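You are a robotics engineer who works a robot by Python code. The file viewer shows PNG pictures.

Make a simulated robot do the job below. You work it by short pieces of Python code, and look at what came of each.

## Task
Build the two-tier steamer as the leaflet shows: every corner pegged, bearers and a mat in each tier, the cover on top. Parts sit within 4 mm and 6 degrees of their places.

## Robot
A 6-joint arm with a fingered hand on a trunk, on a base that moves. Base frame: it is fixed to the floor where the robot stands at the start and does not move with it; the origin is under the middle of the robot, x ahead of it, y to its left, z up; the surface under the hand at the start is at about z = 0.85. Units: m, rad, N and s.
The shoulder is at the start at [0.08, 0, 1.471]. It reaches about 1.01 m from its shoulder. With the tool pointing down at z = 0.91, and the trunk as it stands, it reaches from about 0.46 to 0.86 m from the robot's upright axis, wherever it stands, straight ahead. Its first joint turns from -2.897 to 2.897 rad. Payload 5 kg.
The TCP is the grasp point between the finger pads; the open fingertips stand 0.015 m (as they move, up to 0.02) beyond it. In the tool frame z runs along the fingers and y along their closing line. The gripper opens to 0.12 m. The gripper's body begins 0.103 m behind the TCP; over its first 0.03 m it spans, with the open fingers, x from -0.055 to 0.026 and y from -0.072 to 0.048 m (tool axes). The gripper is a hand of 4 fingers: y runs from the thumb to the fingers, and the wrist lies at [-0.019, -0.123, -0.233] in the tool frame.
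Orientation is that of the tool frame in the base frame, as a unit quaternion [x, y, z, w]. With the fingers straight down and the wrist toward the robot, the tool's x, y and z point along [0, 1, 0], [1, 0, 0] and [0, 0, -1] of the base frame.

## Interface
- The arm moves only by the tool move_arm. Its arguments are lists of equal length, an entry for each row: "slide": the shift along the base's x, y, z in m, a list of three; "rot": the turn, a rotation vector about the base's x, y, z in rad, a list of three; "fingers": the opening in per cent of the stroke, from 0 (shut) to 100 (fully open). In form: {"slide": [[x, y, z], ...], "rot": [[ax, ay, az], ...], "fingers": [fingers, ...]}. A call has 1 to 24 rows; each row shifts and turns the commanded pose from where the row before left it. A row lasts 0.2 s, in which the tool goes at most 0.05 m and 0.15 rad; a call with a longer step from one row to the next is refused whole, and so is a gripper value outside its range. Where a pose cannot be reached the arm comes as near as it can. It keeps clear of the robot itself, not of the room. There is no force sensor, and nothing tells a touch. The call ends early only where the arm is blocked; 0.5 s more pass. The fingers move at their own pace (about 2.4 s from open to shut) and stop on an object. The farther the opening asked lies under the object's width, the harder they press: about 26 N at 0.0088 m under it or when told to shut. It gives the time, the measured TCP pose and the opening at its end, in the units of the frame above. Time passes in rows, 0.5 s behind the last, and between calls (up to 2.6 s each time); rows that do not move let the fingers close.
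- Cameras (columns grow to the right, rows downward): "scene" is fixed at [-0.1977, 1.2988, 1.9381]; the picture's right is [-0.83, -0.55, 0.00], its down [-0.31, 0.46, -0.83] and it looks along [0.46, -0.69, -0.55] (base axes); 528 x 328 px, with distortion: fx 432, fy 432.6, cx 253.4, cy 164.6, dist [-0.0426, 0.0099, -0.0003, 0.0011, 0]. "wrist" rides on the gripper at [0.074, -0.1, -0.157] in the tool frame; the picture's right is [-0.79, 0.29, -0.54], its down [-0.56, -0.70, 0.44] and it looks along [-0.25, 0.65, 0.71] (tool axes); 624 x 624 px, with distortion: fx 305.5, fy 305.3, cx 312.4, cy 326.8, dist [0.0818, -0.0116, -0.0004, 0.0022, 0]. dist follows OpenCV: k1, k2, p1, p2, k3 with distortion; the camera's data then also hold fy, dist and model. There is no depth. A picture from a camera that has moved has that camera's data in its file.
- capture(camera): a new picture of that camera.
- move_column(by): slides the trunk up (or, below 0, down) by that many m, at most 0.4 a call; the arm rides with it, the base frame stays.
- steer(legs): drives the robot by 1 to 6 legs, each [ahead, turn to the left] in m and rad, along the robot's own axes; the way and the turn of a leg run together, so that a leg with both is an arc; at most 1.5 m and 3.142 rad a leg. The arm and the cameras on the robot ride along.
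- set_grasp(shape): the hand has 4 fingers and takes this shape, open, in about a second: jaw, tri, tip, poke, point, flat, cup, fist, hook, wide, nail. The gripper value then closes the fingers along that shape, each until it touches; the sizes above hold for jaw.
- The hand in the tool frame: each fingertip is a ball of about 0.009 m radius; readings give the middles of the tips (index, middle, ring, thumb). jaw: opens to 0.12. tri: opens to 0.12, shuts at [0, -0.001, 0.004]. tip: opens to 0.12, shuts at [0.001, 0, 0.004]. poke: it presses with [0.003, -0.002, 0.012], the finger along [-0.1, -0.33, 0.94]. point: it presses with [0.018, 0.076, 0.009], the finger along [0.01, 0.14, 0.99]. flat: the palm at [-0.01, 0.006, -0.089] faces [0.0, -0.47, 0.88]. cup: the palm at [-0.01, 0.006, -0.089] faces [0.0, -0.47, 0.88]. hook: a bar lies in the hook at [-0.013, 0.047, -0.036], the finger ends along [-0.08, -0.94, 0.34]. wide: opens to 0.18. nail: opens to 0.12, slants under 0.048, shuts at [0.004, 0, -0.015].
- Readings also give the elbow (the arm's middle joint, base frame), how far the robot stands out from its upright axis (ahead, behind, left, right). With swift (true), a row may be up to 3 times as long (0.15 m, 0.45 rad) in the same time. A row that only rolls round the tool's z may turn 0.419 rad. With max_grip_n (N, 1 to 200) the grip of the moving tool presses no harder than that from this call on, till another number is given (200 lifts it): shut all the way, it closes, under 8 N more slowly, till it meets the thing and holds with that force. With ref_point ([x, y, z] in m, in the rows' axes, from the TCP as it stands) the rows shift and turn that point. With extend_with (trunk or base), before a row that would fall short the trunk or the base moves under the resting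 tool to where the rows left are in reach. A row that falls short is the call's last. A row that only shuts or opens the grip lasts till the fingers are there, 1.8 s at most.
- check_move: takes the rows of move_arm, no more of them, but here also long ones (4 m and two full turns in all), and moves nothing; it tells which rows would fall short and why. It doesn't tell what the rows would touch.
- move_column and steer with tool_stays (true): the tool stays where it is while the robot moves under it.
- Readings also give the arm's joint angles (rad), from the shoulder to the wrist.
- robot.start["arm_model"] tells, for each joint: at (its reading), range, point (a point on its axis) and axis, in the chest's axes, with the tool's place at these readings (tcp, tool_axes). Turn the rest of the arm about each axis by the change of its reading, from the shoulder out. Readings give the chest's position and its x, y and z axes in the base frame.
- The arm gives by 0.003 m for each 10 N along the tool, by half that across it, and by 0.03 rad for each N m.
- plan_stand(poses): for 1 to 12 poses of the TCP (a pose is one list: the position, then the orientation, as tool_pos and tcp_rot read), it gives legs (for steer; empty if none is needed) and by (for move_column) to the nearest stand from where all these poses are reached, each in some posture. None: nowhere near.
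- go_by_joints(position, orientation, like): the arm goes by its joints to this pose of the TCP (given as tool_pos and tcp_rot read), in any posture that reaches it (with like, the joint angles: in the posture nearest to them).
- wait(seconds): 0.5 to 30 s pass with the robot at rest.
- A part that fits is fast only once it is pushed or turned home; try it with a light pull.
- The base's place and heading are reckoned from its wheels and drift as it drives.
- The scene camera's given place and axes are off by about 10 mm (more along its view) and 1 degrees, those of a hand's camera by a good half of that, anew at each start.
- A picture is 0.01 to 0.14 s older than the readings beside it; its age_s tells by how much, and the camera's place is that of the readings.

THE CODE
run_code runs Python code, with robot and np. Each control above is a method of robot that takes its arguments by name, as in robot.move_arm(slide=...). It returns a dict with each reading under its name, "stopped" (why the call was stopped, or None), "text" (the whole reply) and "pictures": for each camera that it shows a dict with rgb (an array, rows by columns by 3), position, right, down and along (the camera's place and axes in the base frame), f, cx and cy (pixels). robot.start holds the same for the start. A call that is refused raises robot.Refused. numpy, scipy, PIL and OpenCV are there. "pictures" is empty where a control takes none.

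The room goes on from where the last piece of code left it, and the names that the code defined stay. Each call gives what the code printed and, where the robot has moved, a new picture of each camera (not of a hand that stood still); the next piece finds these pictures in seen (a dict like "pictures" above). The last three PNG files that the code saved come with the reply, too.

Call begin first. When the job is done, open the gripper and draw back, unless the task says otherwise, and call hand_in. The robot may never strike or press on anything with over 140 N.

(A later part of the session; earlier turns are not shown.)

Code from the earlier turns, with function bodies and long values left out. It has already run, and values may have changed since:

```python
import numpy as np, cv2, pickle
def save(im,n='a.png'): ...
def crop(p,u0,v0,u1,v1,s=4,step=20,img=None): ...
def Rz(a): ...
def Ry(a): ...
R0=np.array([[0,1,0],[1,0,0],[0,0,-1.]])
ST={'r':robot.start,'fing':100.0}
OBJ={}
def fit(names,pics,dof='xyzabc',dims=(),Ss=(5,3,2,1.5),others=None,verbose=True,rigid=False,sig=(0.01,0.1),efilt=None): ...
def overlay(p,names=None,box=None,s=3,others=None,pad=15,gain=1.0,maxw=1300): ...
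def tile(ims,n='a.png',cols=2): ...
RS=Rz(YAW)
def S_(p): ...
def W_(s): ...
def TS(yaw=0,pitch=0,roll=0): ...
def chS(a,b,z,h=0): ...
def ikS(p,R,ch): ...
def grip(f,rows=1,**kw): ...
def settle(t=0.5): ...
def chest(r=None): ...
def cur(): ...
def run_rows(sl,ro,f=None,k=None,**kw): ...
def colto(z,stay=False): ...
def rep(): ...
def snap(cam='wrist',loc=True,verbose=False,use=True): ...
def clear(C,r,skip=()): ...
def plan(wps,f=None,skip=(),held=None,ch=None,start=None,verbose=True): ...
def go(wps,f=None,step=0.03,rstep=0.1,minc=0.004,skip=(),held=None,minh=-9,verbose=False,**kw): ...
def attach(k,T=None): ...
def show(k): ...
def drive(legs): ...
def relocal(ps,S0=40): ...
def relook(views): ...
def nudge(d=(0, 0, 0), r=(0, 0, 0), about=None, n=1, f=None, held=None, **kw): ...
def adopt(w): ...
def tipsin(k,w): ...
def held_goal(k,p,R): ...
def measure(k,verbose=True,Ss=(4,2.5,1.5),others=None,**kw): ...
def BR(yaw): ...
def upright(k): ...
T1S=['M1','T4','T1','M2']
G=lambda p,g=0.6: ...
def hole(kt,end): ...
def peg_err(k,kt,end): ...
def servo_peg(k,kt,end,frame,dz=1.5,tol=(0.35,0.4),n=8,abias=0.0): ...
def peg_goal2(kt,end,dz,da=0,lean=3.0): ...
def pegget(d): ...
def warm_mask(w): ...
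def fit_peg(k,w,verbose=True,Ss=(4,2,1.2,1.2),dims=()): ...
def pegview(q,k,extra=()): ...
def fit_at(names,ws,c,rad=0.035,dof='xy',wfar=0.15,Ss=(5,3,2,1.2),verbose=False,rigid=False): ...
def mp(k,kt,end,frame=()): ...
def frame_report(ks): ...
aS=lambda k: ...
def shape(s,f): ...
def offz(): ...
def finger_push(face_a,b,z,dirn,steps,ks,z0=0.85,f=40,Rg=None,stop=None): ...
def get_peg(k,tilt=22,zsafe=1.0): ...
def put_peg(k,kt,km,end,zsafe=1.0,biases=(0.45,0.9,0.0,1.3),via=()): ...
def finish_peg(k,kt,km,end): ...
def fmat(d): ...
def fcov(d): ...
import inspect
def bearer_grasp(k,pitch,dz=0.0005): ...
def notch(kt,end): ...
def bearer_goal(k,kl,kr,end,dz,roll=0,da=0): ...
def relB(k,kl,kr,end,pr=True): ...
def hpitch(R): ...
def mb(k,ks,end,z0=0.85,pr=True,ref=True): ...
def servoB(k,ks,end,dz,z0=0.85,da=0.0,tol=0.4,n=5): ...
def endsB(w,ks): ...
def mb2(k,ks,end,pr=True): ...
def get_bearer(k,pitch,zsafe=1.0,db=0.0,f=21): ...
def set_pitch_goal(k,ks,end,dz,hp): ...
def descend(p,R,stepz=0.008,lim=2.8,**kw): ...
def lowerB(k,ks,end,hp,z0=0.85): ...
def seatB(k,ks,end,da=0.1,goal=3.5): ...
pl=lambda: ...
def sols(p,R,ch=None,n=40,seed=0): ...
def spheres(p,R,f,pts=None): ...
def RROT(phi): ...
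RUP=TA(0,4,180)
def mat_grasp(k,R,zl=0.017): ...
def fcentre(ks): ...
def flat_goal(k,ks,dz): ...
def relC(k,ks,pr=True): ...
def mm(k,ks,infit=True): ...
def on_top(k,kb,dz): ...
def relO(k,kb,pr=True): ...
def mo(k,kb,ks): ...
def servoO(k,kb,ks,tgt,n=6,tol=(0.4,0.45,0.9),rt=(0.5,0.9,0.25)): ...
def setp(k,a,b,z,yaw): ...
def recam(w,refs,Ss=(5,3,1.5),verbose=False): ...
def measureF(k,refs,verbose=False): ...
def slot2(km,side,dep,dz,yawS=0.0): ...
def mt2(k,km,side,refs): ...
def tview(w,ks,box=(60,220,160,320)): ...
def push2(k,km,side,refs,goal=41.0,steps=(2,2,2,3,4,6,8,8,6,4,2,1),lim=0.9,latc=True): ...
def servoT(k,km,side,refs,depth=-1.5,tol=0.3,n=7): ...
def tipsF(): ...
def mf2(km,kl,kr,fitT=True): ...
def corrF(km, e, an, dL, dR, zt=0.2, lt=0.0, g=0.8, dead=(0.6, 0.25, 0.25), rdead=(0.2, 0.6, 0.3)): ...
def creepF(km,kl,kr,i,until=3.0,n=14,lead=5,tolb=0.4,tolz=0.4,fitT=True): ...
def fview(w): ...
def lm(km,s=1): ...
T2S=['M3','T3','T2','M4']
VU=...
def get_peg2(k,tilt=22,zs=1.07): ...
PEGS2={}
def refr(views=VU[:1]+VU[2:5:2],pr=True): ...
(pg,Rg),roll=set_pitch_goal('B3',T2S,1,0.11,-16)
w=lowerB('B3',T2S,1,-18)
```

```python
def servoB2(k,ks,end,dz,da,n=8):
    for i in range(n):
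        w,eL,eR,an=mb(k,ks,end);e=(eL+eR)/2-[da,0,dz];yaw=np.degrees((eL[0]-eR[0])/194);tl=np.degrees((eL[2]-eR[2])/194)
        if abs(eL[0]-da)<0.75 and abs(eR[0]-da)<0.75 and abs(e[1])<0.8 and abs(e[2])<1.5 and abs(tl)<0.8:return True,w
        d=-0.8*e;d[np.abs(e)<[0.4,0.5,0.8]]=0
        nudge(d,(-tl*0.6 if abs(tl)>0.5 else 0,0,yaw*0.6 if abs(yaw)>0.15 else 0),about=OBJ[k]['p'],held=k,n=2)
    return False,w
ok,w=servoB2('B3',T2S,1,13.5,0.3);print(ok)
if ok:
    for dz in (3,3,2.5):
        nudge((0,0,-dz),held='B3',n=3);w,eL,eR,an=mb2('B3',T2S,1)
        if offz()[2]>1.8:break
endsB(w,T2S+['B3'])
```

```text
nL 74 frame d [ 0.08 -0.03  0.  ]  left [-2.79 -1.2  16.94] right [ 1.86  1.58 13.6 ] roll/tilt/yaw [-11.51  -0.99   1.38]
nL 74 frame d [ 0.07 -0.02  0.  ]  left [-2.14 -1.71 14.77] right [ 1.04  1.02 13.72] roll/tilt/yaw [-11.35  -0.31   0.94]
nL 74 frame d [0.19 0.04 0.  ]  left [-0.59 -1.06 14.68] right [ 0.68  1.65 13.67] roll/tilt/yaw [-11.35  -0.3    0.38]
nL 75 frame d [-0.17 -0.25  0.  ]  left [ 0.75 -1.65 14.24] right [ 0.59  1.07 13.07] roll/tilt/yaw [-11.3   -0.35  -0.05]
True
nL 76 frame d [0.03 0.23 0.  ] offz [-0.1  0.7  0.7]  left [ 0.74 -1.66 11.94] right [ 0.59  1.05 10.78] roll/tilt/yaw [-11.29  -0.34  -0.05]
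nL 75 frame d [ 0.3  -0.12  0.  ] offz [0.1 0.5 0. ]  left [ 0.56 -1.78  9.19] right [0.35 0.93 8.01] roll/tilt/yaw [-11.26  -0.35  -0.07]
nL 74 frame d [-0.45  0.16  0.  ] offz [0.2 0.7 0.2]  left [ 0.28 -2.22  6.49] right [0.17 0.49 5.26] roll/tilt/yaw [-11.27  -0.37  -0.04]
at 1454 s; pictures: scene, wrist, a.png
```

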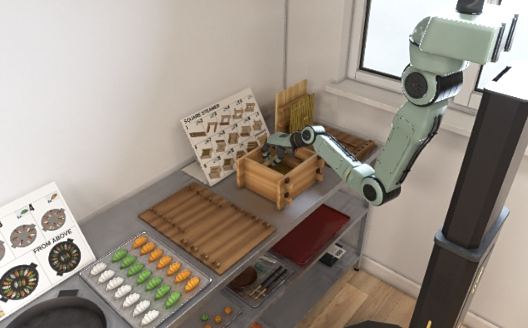

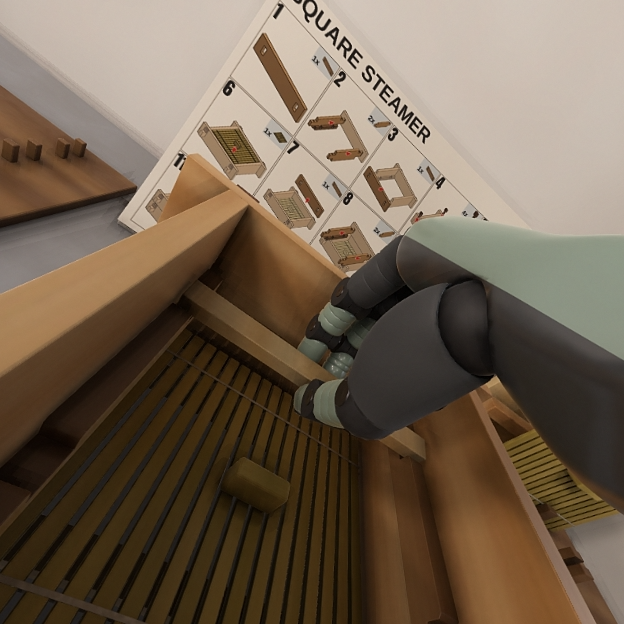

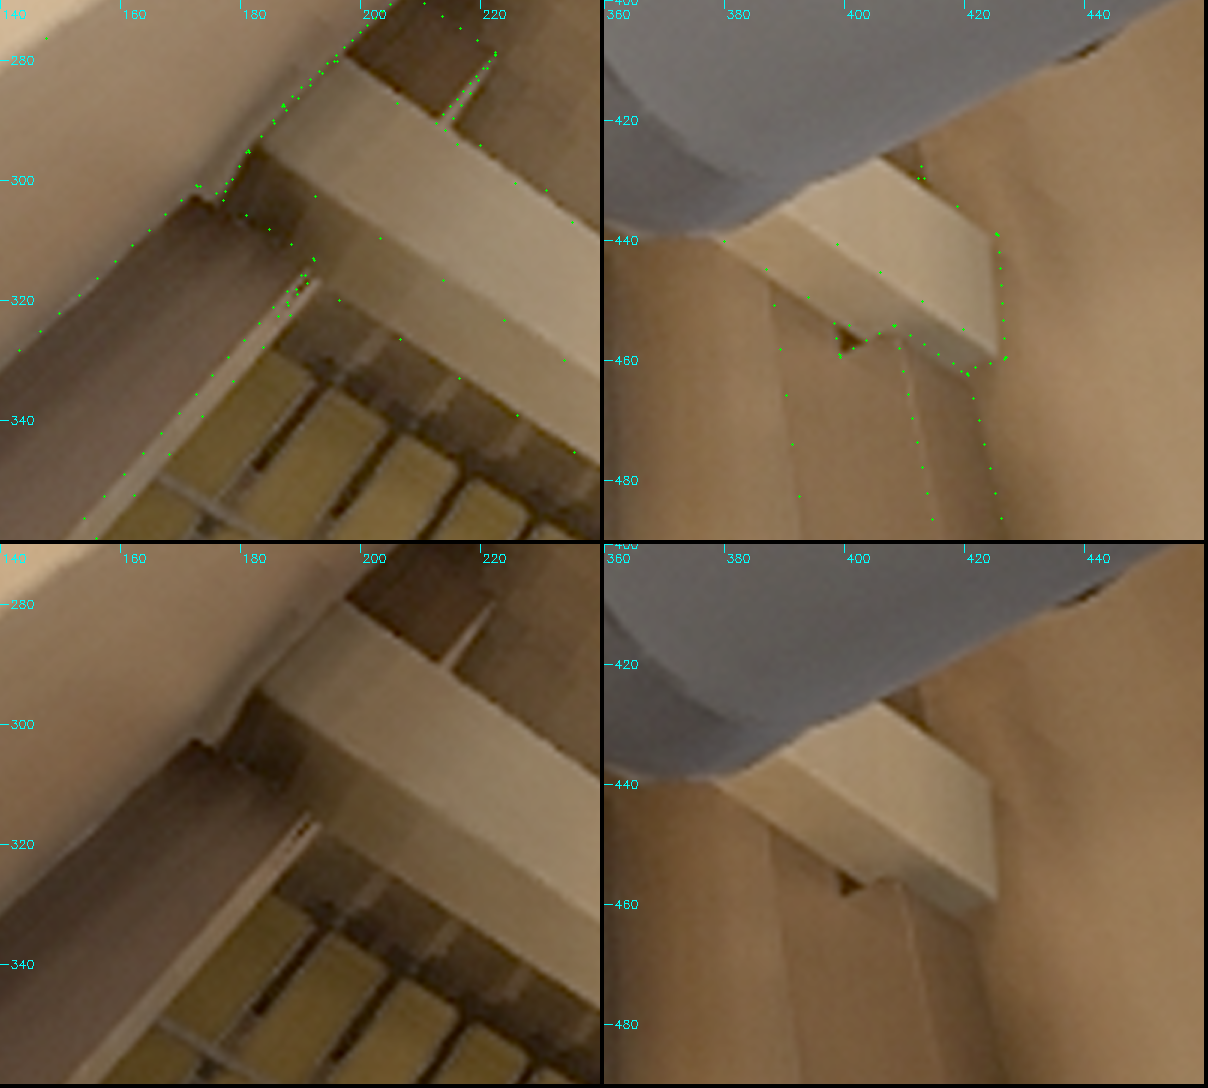

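```python
nudge((0,0.7,-2),held='B3',n=3);w,eL,eR,an=mb2('B3',T2S,1)
run_rows(np.zeros((4,3)),np.zeros((4,3)),[10,13,15,17],k=0);grip(17,2);settle();w1=snap()
nudge((-1,0,15),n=3);nudge((-14,0,55),n=4);settle();w=snap();adopt(w)
fit(T2S,[w],dof='xyc',rigid=True,Ss=(3,2,1.2))
OBJ['B3']['p'],OBJ['B3']['R']=bearer_goal('B3','T3','T2',1,0.001);fit('B3',[w,w1],Ss=(3,2,1.2),verbose=False);relB('B3','T3','T2',1)
endsB(w1,T2S+['B3'])
go([(W_([0.56,0.0,1.07]),TS(0)),(W_([0.52,-0.15,1.04]),TS(-10))]);settle();w=snap();adopt(w);print(w['nL'])
fit('B4',[w],dof='xyc',Ss=(4,2,1.2));save(overlay(w,['B4','M1','M3','T1','T2'],s=2,gain=1.4),'b.png')
```

```text
nL 73 frame d [-0.3  -0.09  0.  ] offz [ 0.5  0.4 -0.2]  left [ 0.6  -1.52  3.99] right [0.61 1.19 2.87] roll/tilt/yaw [-11.26  -0.33   0.  ]
fit n 369 med 0.174 inl 0.98 sd [0.19 0.08 0.05]
  M3 S [639.6 101.  920. ] zyx [89.97  0.    0.  ]
  T3 S [534.6 205.5 920. ] zyx [-179.89    0.      0.  ]
  T2 S [534.1  -4.5 920. ] zyx [0.01 0.   0.  ]
  M4 S [429.  100.2 920. ] zyx [89.8  0.   0. ]
  left [-0.01 -1.22  1.38] right [0.17 1.49 0.79] roll/tilt/yaw [-1.67 -0.17  0.05]
101
fit n 81 med 0.047 inl 1.0 sd [0.4  0.16 0.1 ]
  B4 S [608.9 -92.  849.9] zyx [-9.12  0.    0.  ]
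at 1464 s; pictures: scene, wrist, a.png, b.png
```

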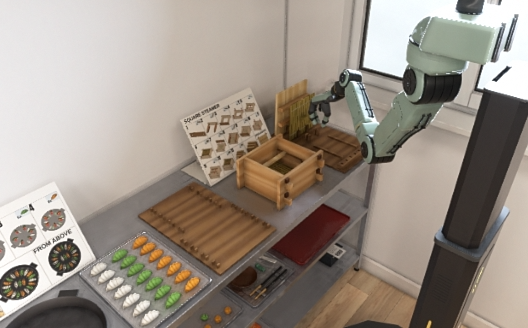

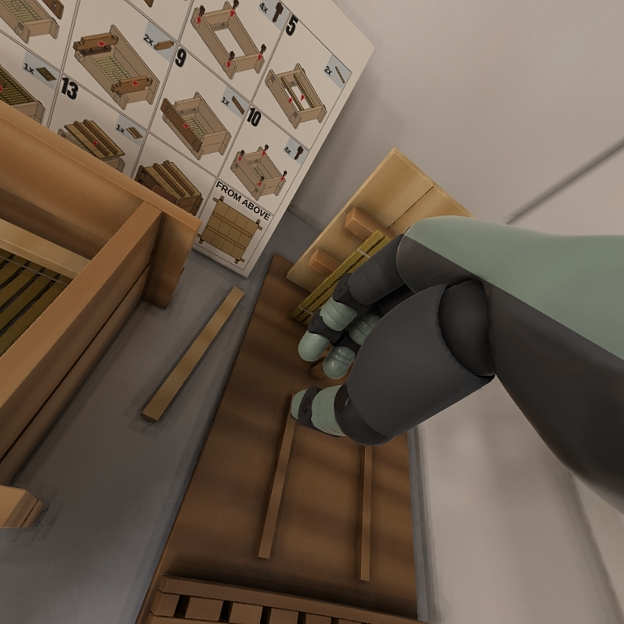

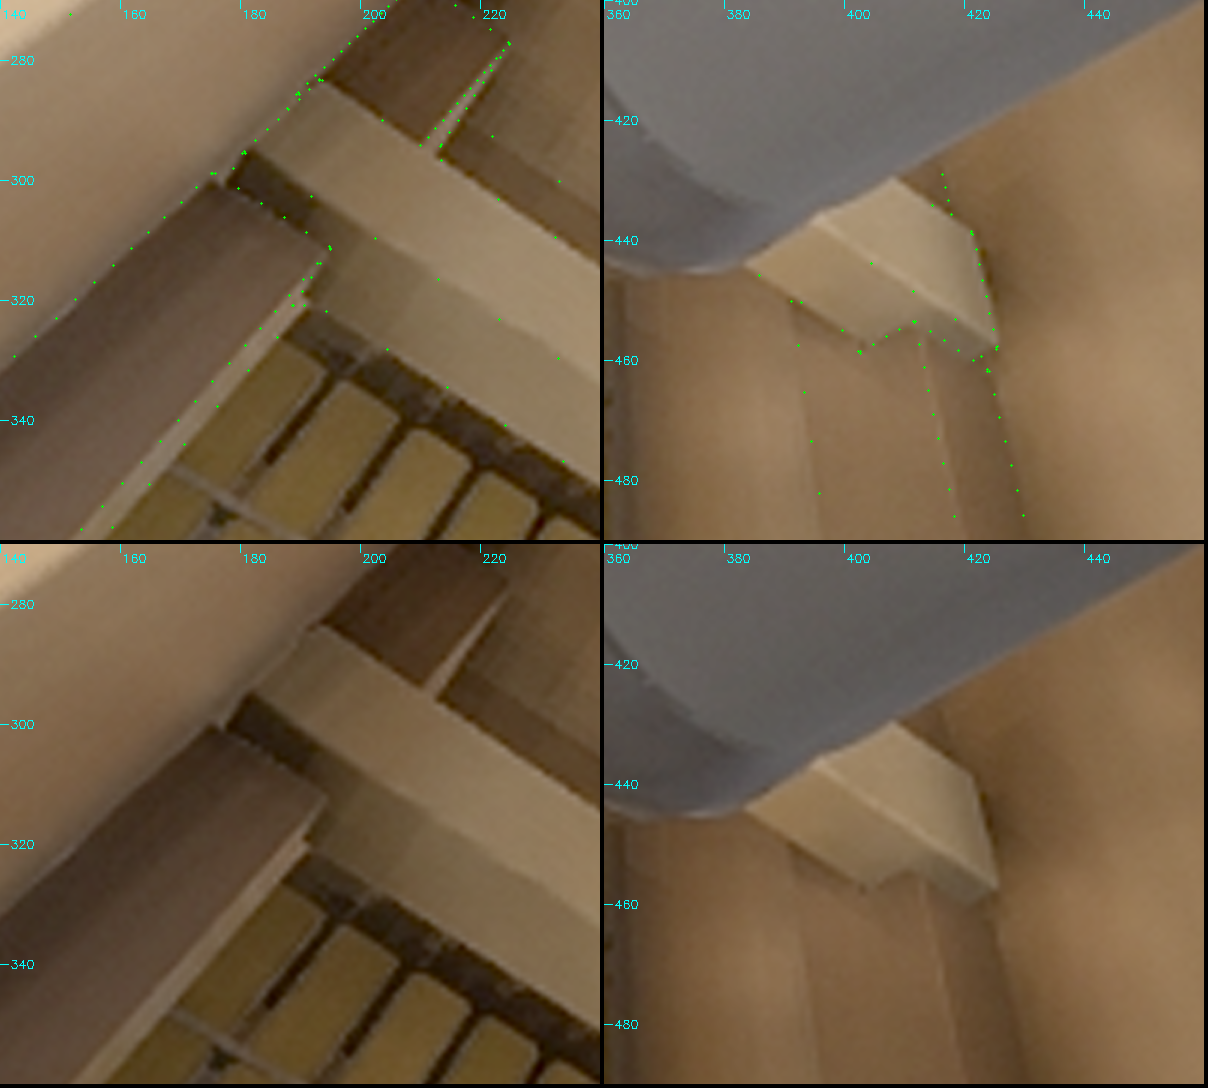

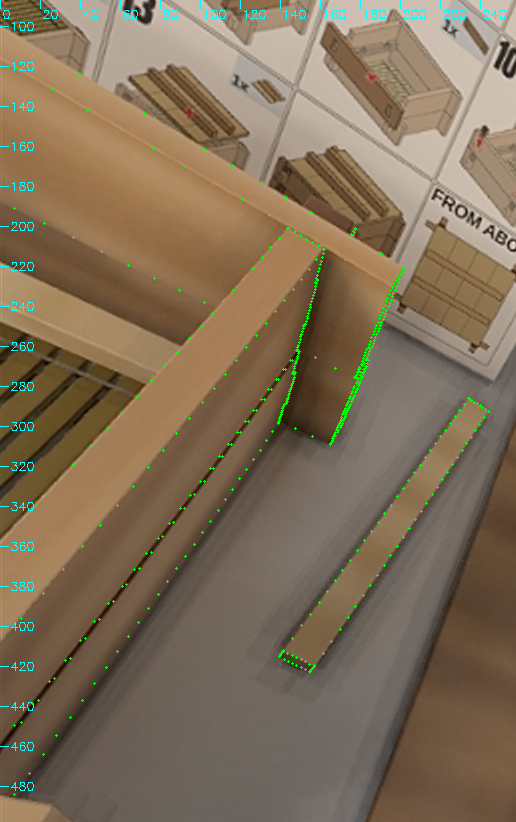

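```python
def b4_grasp(off,pitch=-3.5,zc=0.0105,flip=0):
    o=OBJ['B4'];yaw=np.degrees(np.arctan2(*S_(o['R'][:,0])[[1,0]]))+90-180*flip
    R=RS@Rz(yaw)@Ry(pitch)@R0;c=o['p']+o['R']@[-off,0,0];c[2]=0.85+zc
    return c-R@[0,0,0.004],R
for off in (0.0,0.02,0.035,0.045,0.055):
    for fl in (0,1):
        gp,Rg=b4_grasp(off,flip=fl);q,m=ikS(S_(gp),Rg,chS(-0.10,0.21,1.45,-1));print(off,fl,round(m,2),clear(*spheres(gp,Rg,22),skip=['B4','table']))
```

```text
0.0 0 -9 (np.float64(-0.004467988775352431), 'M1', 19)
0.0 1 0.43 (np.float64(-0.007037240884211808), 'M3', 14)
0.02 0 -9 (np.float64(0.0037178833484777293), 'M1', 8)
0.02 1 0.6 (np.float64(-0.007211875478971327), 'T2', 14)
0.035 0 -9 (np.float64(0.01012072306709707), 'M3', 8)
0.035 1 0.56 (np.float64(-0.00959095715776868), 'T2', 14)
0.045 0 -9 (np.float64(0.010659792314249782), 'T1', 18)
0.045 1 0.53 (np.float64(-0.011177011610300245), 'T2', 14)
0.055 0 -9 (np.float64(0.009077613091315809), 'T1', 18)
0.055 1 0.51 (np.float64(-0.012763066062831795), 'T2', 14)
at 1464 s; pictures: none, as the robot has not moved
```

```python
gp,Rg=b4_grasp(0.04);print(ST['r']['chest position'],S_(chest()[0]))
for cz in (1.40,1.35,1.30,1.25,1.20):
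    ch=(np.r_[chest()[0][:2],cz],chest()[1])
    print(cz,[[(q.round(2).tolist(),round(float(m),2)) for q,m in sols(gp+[0,0,dz],Rg,ch=ch,n=14)[:1]] for dz in (0,0.06)])
```

```text
[-0.0716, 0.2093, 1.4966] [-0.1034  0.202   1.4966]
1.4 [[], []]
1.35 [[], []]
1.3 [[], [([0.61, 1.14, 0.5, -2.48, 1.92, 1.25], 0.09)]]
1.25 [[([0.61, 1.15, 0.46, -2.48, 1.89, 1.23], 0.11)], [([0.61, 1.15, 0.63, -2.44, 2.03, 1.34], -0.02)]]
1.2 [[([0.61, 1.14, 0.61, -2.45, 2.01, 1.33], -0.0)], [([0.61, 1.19, 0.69, -2.4, 2.1, 1.42], -0.1)]]
at 1464 s; pictures: none, as the robot has not moved
```

```python
gp,Rg=b4_grasp(0.04)
tests=[('B4',S_(gp),Rg),('B4up',S_(gp)+[0,0,0.07],Rg),('rail',[0.5,-0.282,0.88],TS(0,6)),('front',[0.485,0.1,0.94],TS(0,12)),('frontHi',[0.485,0.1,1.04],TS(0,12)),('mat2',[0.686,-0.282,0.955],RUP),('cov',[0.755,-0.282,0.976],RUP),('rot',[0.52,-0.2,1.08],TS(0)),('top',[0.535,0.1,1.07],TS(0))]
for ba,bb in((-0.10,0.05),(-0.10,0.0),(-0.06,0.05),(-0.10,-0.05)):
  for cz in (1.45,1.55):
    ch=chS(ba,bb,cz,0);out=[]
    for nm,p,R in tests:
        s=[x for x in sols(W_(p),R,ch=ch,n=8) if x[0][4]<0 and x[0][2]>0 and abs(x[0][0])<1.5];out.append('%s %.2f'%(nm,s[0][1] if s else -9))
    print(ba,bb,cz,out)
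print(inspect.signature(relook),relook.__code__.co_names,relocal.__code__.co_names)
```

```text
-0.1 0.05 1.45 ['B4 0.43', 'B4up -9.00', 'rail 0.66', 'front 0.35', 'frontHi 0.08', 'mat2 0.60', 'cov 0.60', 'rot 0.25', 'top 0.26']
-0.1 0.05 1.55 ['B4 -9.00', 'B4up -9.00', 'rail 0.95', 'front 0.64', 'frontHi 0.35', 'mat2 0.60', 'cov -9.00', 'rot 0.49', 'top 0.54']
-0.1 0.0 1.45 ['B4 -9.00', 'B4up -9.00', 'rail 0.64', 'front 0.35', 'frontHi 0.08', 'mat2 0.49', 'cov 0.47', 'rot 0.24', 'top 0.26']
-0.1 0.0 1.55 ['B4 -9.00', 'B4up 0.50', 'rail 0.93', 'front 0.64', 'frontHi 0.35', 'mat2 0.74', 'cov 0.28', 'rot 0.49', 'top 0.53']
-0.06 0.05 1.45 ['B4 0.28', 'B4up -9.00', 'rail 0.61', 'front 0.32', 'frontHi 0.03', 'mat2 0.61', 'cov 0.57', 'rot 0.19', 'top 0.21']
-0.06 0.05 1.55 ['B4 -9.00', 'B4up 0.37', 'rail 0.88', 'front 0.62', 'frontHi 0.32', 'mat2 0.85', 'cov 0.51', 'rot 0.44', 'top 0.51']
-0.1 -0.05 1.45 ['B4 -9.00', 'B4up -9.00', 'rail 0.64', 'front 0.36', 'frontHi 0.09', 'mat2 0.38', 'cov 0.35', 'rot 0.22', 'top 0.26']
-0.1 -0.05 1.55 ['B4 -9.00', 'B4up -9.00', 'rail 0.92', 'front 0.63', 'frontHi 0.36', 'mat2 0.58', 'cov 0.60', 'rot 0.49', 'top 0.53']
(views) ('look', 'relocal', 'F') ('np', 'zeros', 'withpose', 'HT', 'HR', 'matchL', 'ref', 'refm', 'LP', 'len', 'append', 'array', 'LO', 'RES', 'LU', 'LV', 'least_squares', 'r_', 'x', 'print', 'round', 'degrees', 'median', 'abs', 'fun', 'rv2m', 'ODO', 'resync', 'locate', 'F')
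at 1464 s; pictures: none, as the robot has not moved
```

```python
go([(W_([0.50,-0.10,1.08]),TS(0,-10))]);colto(1.555);go([(W_([0.45,0.15,1.14]),TS(0,-15))],verbose=True)
r=drive([[0,0.87],[-0.24,0],[0,-0.853],[0.15,0]]);rep()
ws=relook([([0.45,0.05,1.12],TS(0,-10)),([0.50,0.16,1.10],TS(-15,-5)),([0.50,-0.08,1.09],TS(10,-5))]);print(S_(chest()[0]))
w=snap(verbose=True);save(overlay(w,T2S+['B4'],s=2))
```

```text
plan [ 450.  150. 1140.] marg 0.26 dq 0.06 clear 132 ('M4', 9)
stop None base S [-0.1117  0.0272  0.    ] hd 0.4396975695637275
t 1477.5 S [ 445.6  -16.5 1139. ] rv [ -0.02 -15.26   1.02] w 0.0205 q [ 0.22  -0.059  2.309  0.187 -1.354 -0.187] cz 1.5573 stop None
reloc [122, 125, 157] dx [2.27 1.42] dyaw 0.351 med 0.028000000000000004
loc 673 122 [-0.31  0.21 -0.25] [-0.02  0.04  0.09]
loc 674 123 [ 0.35 -0.12 -0.49] [ 0.03  0.01 -0.03]
loc 675 156 [-0.   -0.09 -0.07] [ 0.03 -0.02 -0.01]
[-0.1104  0.0247  1.5586]
loc 676 156 [-0.   -0.11 -0.07] [ 0.03 -0.02 -0.  ]
at 1484 s; pictures: scene, wrist, a.png
```

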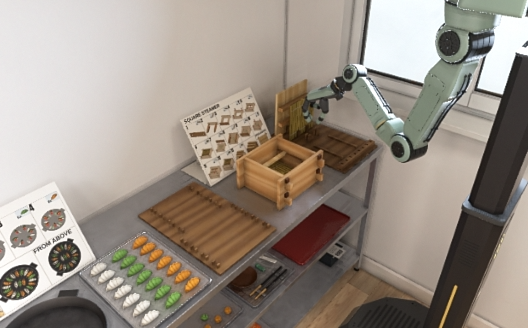

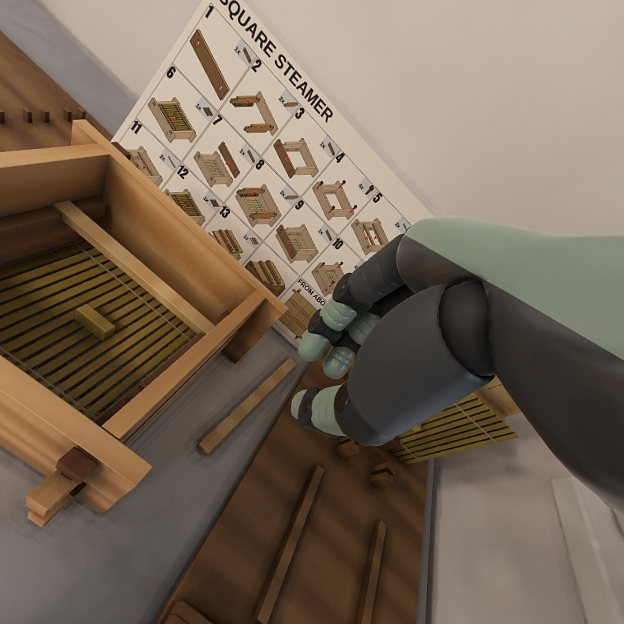

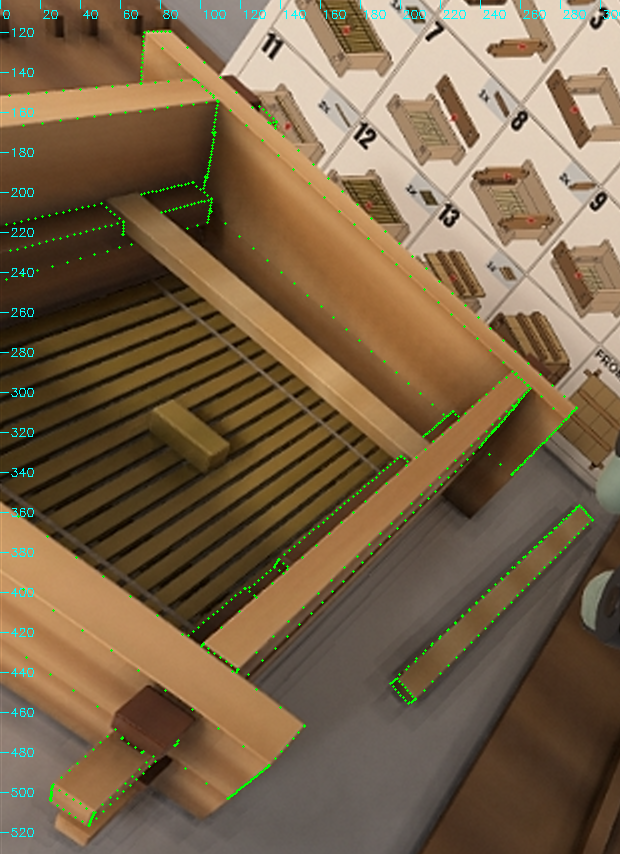

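```python
go([(W_([0.55,-0.15,1.03]),TS(10))]);colto(1.49,stay=True);grip(22)
gp,Rg=b4_grasp(0.04)
wps=[(W_([0.56,-0.15,0.97]),TS(45)),(W_([0.565,-0.125,0.93]),Rg),(gp+[0,0,0.03],Rg)]
plan(wps+[(gp,Rg)],skip=['B4','table'])
go(wps,minc=0.006,step=0.02);settle();rep();w=snap();print(w['nL']);w=recam(w,['T1','T2','M1','M3','M2','M4'],verbose=True);adopt(w)
b=OBJ['B4']['p'].copy();fit('B4',[w],dof='xyc',Ss=(4,2,1.2));save(overlay(w,['B4','T1','T2','M1','M3','M2','M4'],s=2,gain=1.5))
```

```text
plan [ 560. -150.  970.] marg 0.42 dq 0.09 clear 71 ('M3', 23)
  plan [ 565. -125.  930.] marg 0.35 dq 0.13 clear 47 ('M3', 8)
  plan [569. -86. 894.] marg 0.40 dq 0.05 clear 12 ('T2', 23)
  plan [569. -86. 864.] marg -9.00 dq 0.36 clear 11 ('T1', 23)
t 1491.9 S [569.8 -85.8 894.8] rv [ 2.01 -3.14 80.88] w 0.0251 q [ 0.405  0.826  0.496  0.684 -1.524 -1.916] cz 1.4898 stop None
18
  recam [-0.86  0.57 -1.03] [ 0.14 -0.07 -0.11] n 356 med 0.16
fit n 79 med 0.116 inl 0.96 sd [0.32 0.16 0.1 ]
  B4 S [607.4 -91.9 849.9] zyx [-9.32  0.    0.  ]
at 1492 s; pictures: scene, wrist, a.png
```

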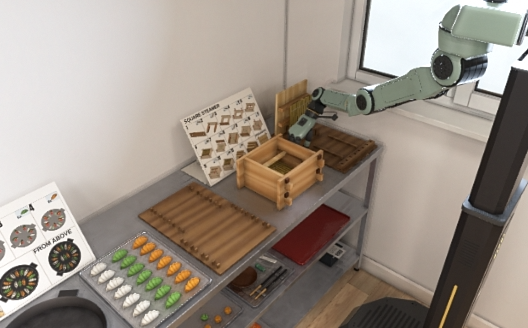

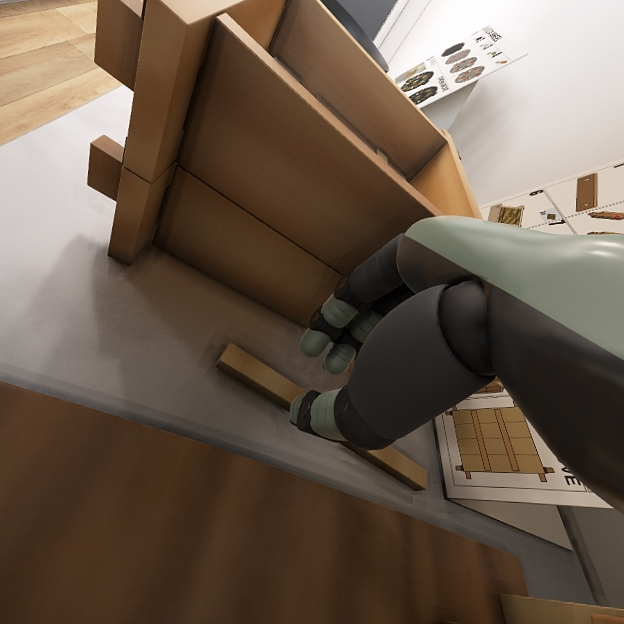

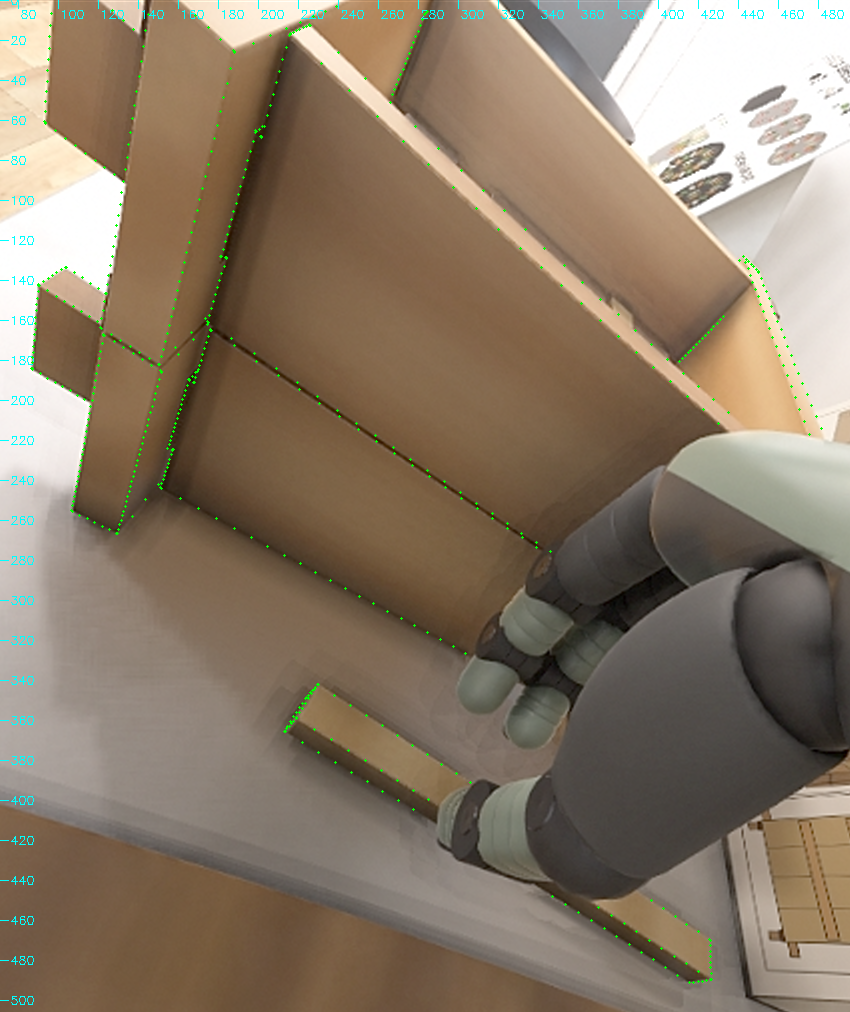

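```python
colto(1.445,stay=True);settle();FR=['T1','T2','M1','M3','M2','M4']
w=recam(snap(),FR,verbose=True);adopt(w);gp,Rg=b4_grasp(0.04,zc=0.014)
descend(gp,Rg,stepz=0.01);settle();w=recam(snap(),FR,verbose=True);adopt(w);tipsin('B4',w);print(offz())
for i in range(6):
    nudge((0,0,-1),n=2);settle();w=recam(snap(),FR);tipsin('B4',w);print(offz().round(2))
    if offz()[2]>1.1:break
save(crop(w,240,290,400,460,s=5,img=G(w)))
```

```text
recam [-0.82  0.6  -1.12] [ 0.15 -0.08 -0.11] n 357 med 0.16
  recam [-0.87  0.89 -0.98] [ 0.11 -0.06 -0.15] n 317 med 0.14
tips in B4 [array([-50.7,  22.1,  14. ]), array([-29.5,  22.1,  14.3]), array([ -6.1, -11.6,  83.2]), array([-40.3, -24.5,  11.5])]
[ 0.0799 -1.455   0.718 ]
tips in B4 [array([-50.6,  22.1,  12.9]), array([-29.4,  22.1,  13.2]), array([ -6. , -11.6,  82.1]), array([-40.2, -24.5,  10.4])]
[ 0.67 -1.66  1.28]
at 1498 s; pictures: scene, wrist, a.png
```

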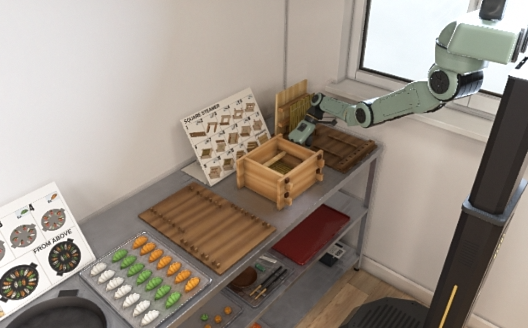

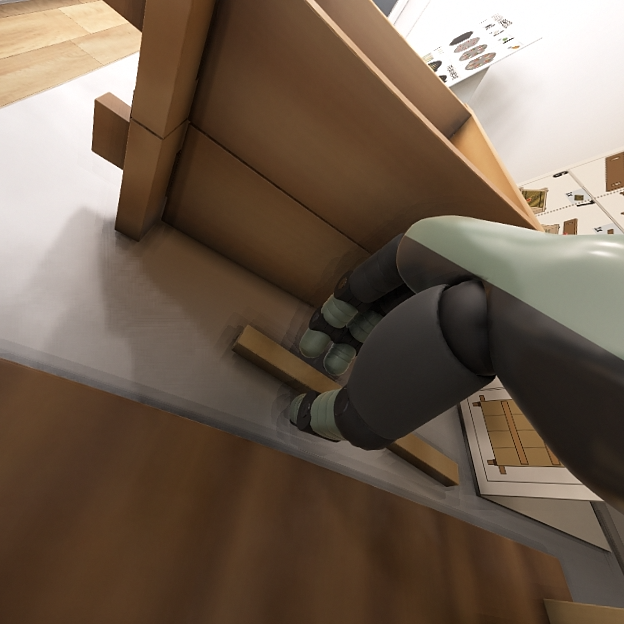

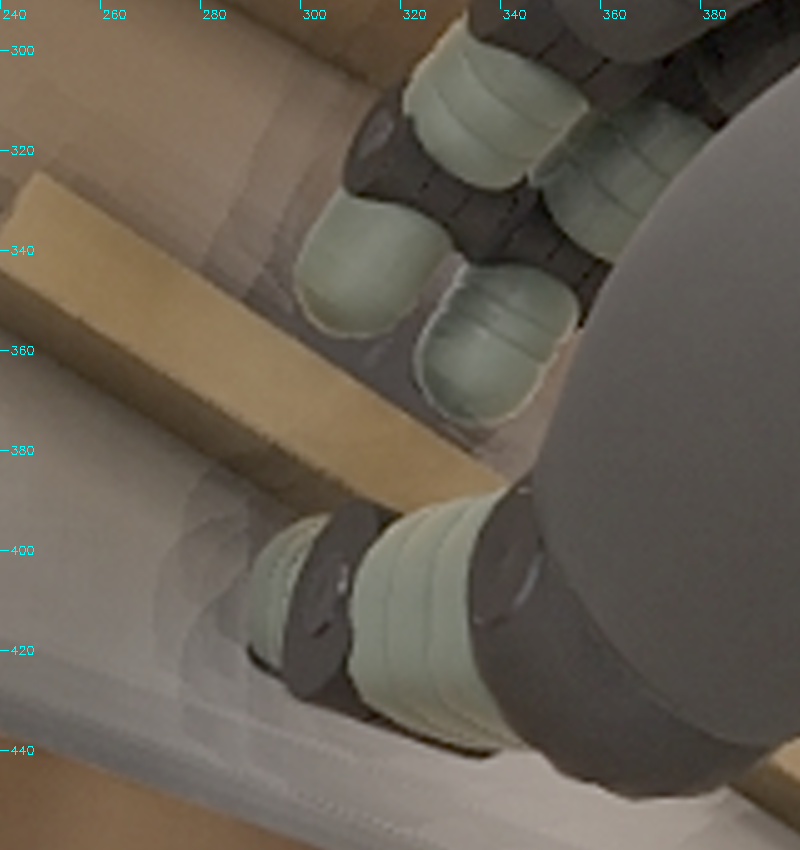

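```python
print(w['tips']);p,R=cur();th=p+R@np.array(w['tips'][3])
axis=S_(R[:,0])
nudge((0,1.0,0),axis*2.6,about=th,n=3);settle();w=recam(snap(),FR);tipsin('B4',w);print(offz().round(2),w['tips'])
for i in range(3):
    nudge((0,0,-1),n=2);settle();w=recam(snap(),FR);tipsin('B4',w);print(offz().round(2))
    if offz()[2]>1.6:break
save(crop(w,240,290,400,460,s=5,img=G(w)))
```

```text
[[0.0107, 0.0216, 0.0049], [-0.0105, 0.0216, 0.0045], [-0.0336, -0.0079, -0.0664], [0.0003, -0.025, 0.0046]]
tips in B4 [array([-50.9,  23.3,  11.1]), array([-29.7,  23.3,  11.4]), array([-6.2, -7.5, 81.6]), array([-40.4, -23.3,  10.5])]
[ 0.98 -0.87  1.09] [[0.0107, 0.0216, 0.0049], [-0.0105, 0.0216, 0.0045], [-0.0336, -0.0079, -0.0664], [0.0003, -0.025, 0.0046]]
tips in B4 [array([-50.7,  23.2,  10.5]), array([-29.5,  23.2,  10.8]), array([-6. , -7.6, 81. ]), array([-40.3, -21.4,  10.3])]
[ 0.57 -1.01  1.87]
at 1500 s; pictures: scene, wrist, a.png
```

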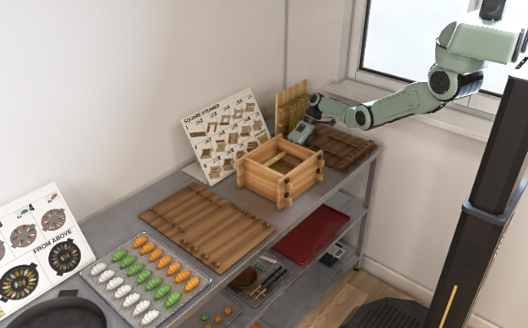

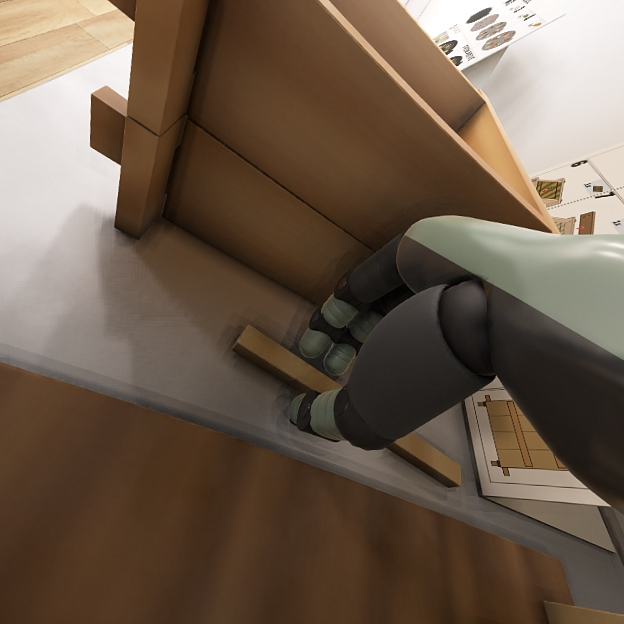

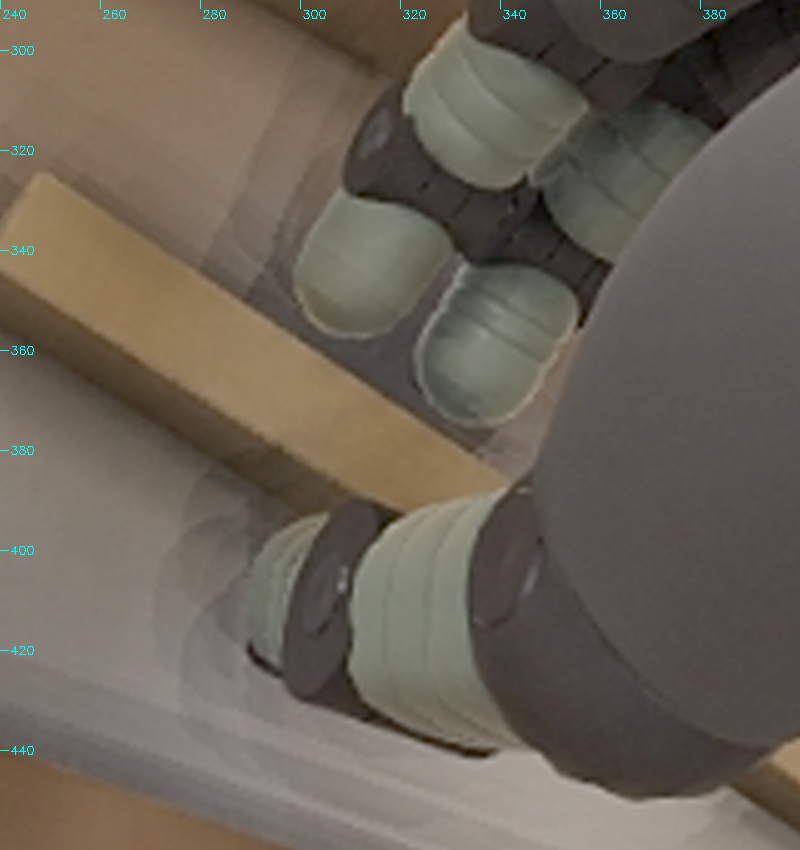

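```python
nudge((0,0,0.4),n=1)
run_rows(np.zeros((4,3)),np.zeros((4,3)),[18,14,10,7],k=0);grip(7,3);settle();w=recam(snap(),FR);adopt(w);print(w['gw'],offz())
fit('B4',[w],Ss=(3,2,1.2),sig=(0.002,0.05));attach('B4',(w['T'],w['TR']));tipsin('B4',w)
nudge((0,0,8),n=4,held='B4');w=measureF('B4',FR);show('B4');tipsin('B4',w);print(w['gw'])
save(overlay(w,['B4'],s=4,gain=1.5))
```

```text
0.0162 [ 0.2724 -0.8211  1.2996]
fit n 60 med 0.093 inl 0.93 sd [0.77 1.29 2.11 1.6  1.28 0.88]
  B4 S [608.2 -91.3 849.7] zyx [-11.53   0.15   0.12]
tips in B4 [array([-52.7,  15. ,  11.3]), array([-29.7,  14.7,  10.7]), array([-7.3, -5.8, 91.6]), array([-41.6, -14.2,  11.8])]
  B4 S [608.3 -90.2 856.1] zyx [-12.76  -0.63   1.1 ]
tips in B4 [array([-52.6,  12.7,  13.6]), array([-29.7,  12.8,  12.7]), array([-5.7, -5.8, 93.6]), array([-40.9, -16.2,  14.5])]
0.0161
at 1505 s; pictures: scene, wrist, a.png
```

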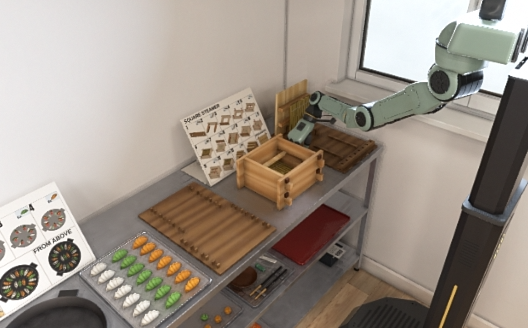

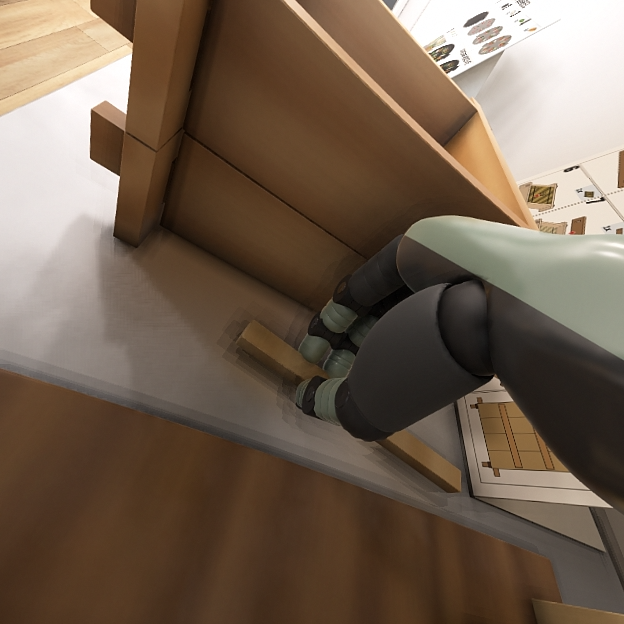

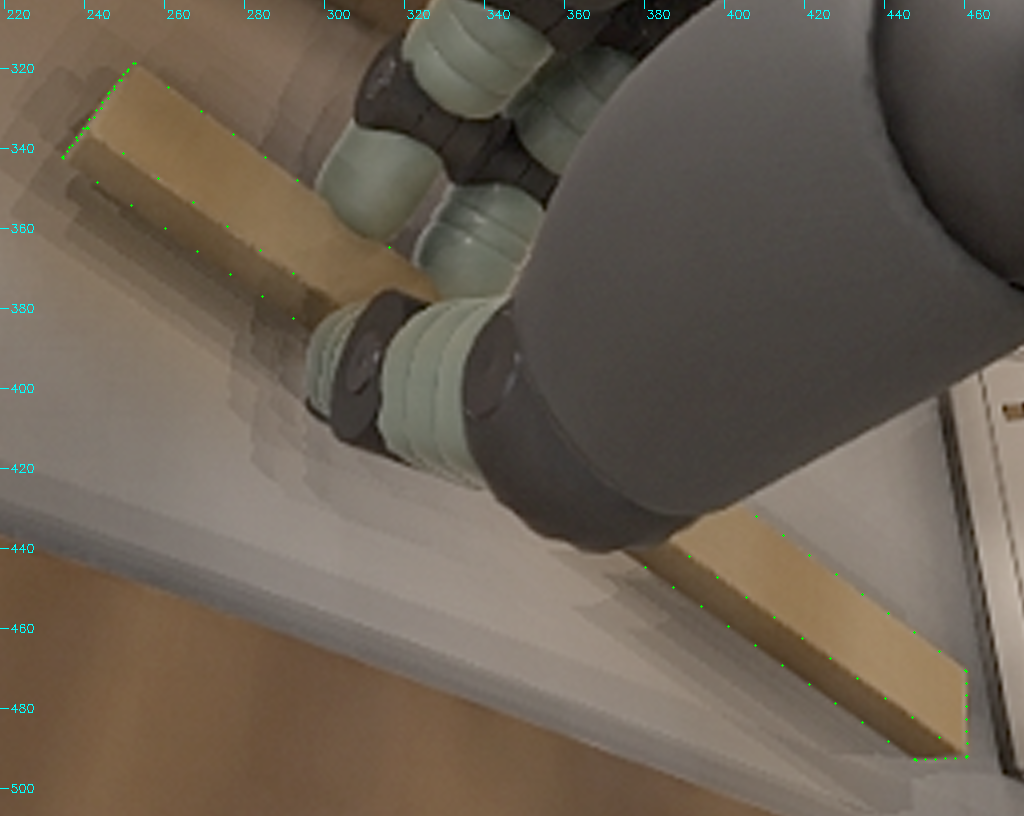

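```python
w=measureF('B4',FR);tipsin('B4',w);show('B4')
p,R=cur();z=p[2]+0.877-OBJ['B4']['p'][2]
go([(np.r_[p[:2],z],None)],held='B4',step=0.005,minc=0.003,skip=['B4']);w=measureF('B4',FR);tipsin('B4',w);show('B4')
if OBJ['B4']['p'][2]>0.872:
    o=OBJ['B4'];Rb=BR(-90)
    pg,Rg=held_goal('B4',W_([0.515,-0.282,0.8765]),Rb)
    wps=[(W_([0.495,-0.135,z]),None),(W_([0.495,-0.14,pg[2]]),Rg),(pg,Rg)]
    go(wps,held='B4',step=0.012,rstep=0.05,verbose=True,minc=0.003,minh=0.002)
    w=measure('B4');tipsin('B4',w)
save(overlay(w,['B4'],s=3,gain=1.5))
```

```text
tips in B4 [array([-52.6,  12.7,  13.6]), array([-29.7,  12.8,  12.7]), array([-5.7, -5.8, 93.6]), array([-40.9, -16.2,  14.5])]
  B4 S [608.4 -90.1 856.1] zyx [-12.76  -0.64   1.12]
tips in B4 [array([-51.8,  14.4,  11.9]), array([-29.5,  15.6,  11.7]), array([-7.6, -6.7, 92.8]), array([-39.6, -15. ,  13.3])]
  B4 S [608.  -89.7 877.5] zyx [-10.45   0.67   0.61]
  plan [ 495. -135.  893.] marg 0.14 dq 0.08 clear 19 ('rrack', 9) held 16 rrack
  plan [ 495. -140.  892.] marg 0.17 dq 0.09 clear 18 ('rrack', 9) held 16 rrack
  plan [ 513. -242.  892.] marg 0.70 dq 0.04 clear 18 ('rrack', 9) held 16 rrack
fit n 83 med 0.072 inl 0.93 sd [0.78 0.35 1.22 0.72 1.77 0.46]
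  B4 S [ 516.5 -283.9  877.7] zyx [-90.24  -0.83   2.33]
  nL 21 in-hand change [ 0.1 -0.3 -0.7] [-2.83 -0.73  0.16]
tips in B4 [array([-52.8,  15.4,  10.7]), array([-29.7,  14.2,  10.6]), array([-6.4, -1.8, 92.3]), array([-40.4, -14.3,  13.6])]
at 1517 s; pictures: scene, wrist, a.png
```

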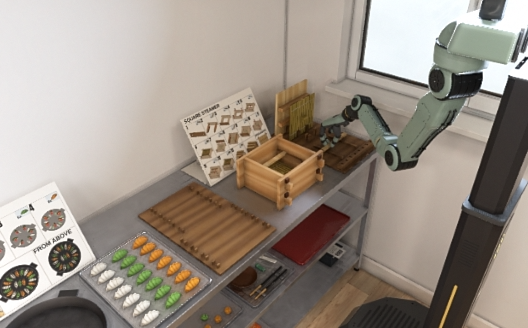

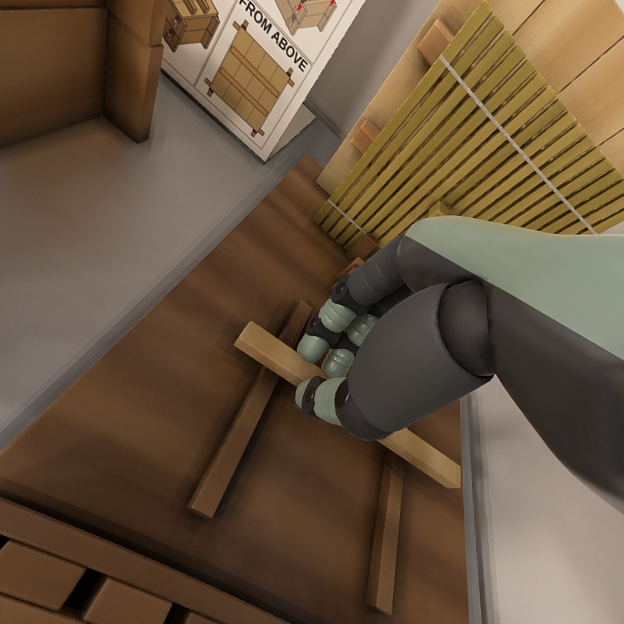

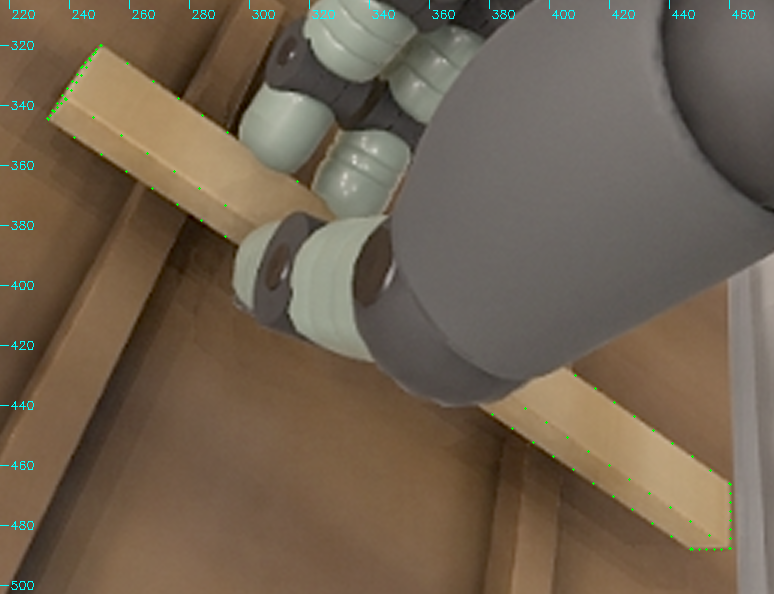

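```python
nudge((0,0,-(OBJ['B4']['p'][2]*1e3-871.3)),n=4,held='B4');print(offz())
run_rows(np.zeros((4,3)),np.zeros((4,3)),[11,14,18,22],k=0);grip(22,2);nudge((0,0,30),n=4)
o=OBJ['B4'];upright('B4');o['p'][2]=0.8704;o['R']=o['R']@Rz(180)
w=get_bearer('B4',6,zsafe=0.925)
nudge((0,0,90),n=4,held='B4');go([(W_([0.50,-0.2,1.04]),None)],held='B4');colto(1.555,stay=True)
for hp in (9,11,13):
    (pg,Rg),roll=set_pitch_goal('B4',T2S,-1,0.004,hp);print(hp,round(roll,1),clear(*spheres(pg,Rg,17),skip=['B4','table']))
(pg,Rg),roll=set_pitch_goal('B4',T2S,-1,0.105,12);print(roll,hpitch(Rg))
go([(pg,Rg)],held='B4',verbose=True,minh=0.01)
w=measure('B4');fit(T2S,[w],dof='xyc',rigid=True,Ss=(3,2,1.2));relB('B4','T3','T2',-1)
save(overlay(w,T2S+['B3','B4'],s=2,gain=1.5))
```

```text
[-1.2906 -0.6579 -0.4348]
  plan [ 515. -244.  925.] marg 0.63 dq 0.02 clear 32 ('B4', 9)
  plan [ 517. -284.  925.] marg 0.57 dq 0.05 clear 31 ('B4', 0)
  plan [ 517. -284.  910.] marg 0.61 dq 0.04 clear 17 ('B4', 0)
fit n 73 med 0.085 inl 0.99 sd [0.12 0.19 0.11]
  B4 S [ 515.1 -284.   870.4] zyx [89.95  0.    0.  ]
  plan [ 516. -284.  880.] marg 0.64 dq 0.04 clear 5 ('rrack', 0)
tips in B4 [array([ 11.2, -21.8,   2. ]), array([-12.5, -21.4,   2.8]), array([-33.7,   1.2,  74.6]), array([-1.4, 22.5,  7.8])]
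0.0121
fit n 71 med 0.072 inl 1.0 sd [0.46 0.2  0.87 0.63 2.03 0.36]
  B4 S [ 513.6 -284.4  891.2] zyx [92.06  0.03  3.26]
  nL 7 in-hand change [-1.3 -1.  -0.8] [ 3.2  -0.29 -2.06]
tips in B4 [array([ 10.5, -16.1,   2.8]), array([-11.4, -15.6,   2.8]), array([-32.7,   0.9,  86.2]), array([ 0.2, 14.7,  6.5])]
9 6.2 (np.float64(0.0007947232271197611), 'M4', 11)
11 8.2 (np.float64(0.0030430043096230687), 'M4', 11)
13 10.2 (np.float64(0.0053245233383291506), 'M4', 11)
9.239343270917866 11.99997282290256
  plan [ 487.  100. 1042.] marg 0.37 dq 0.05 clear 37 ('T2', 0) held 43 T2
fit n 72 med 0.062 inl 0.97 sd [0.43 0.53 0.98 0.8  1.45 0.34]
  B4 S [ 484.6  100.6 1033.8] zyx [90.53  0.47 14.  ]
  nL 127 in-hand change [-0.4 -0.3  0.9] [ 4.87 -0.75 -0.34]
fit n 582 med 0.181 inl 0.88 sd [0.07 0.08 0.03]
  M3 S [639.8 101.2 920. ] zyx [89.95  0.    0.  ]
  T3 S [534.8 205.7 920. ] zyx [-179.92    0.      0.  ]
  T2 S [534.3  -4.3 920. ] zyx [-0.02  0.    0.  ]
  M4 S [429.2 100.5 920. ] zyx [89.78  0.    0.  ]
  left [ -1.12  -1.37 104.05] right [  1.21   1.17 105.65] roll/tilt/yaw [14.    0.47  0.69]
at 1539 s; pictures: scene, wrist, a.png
```

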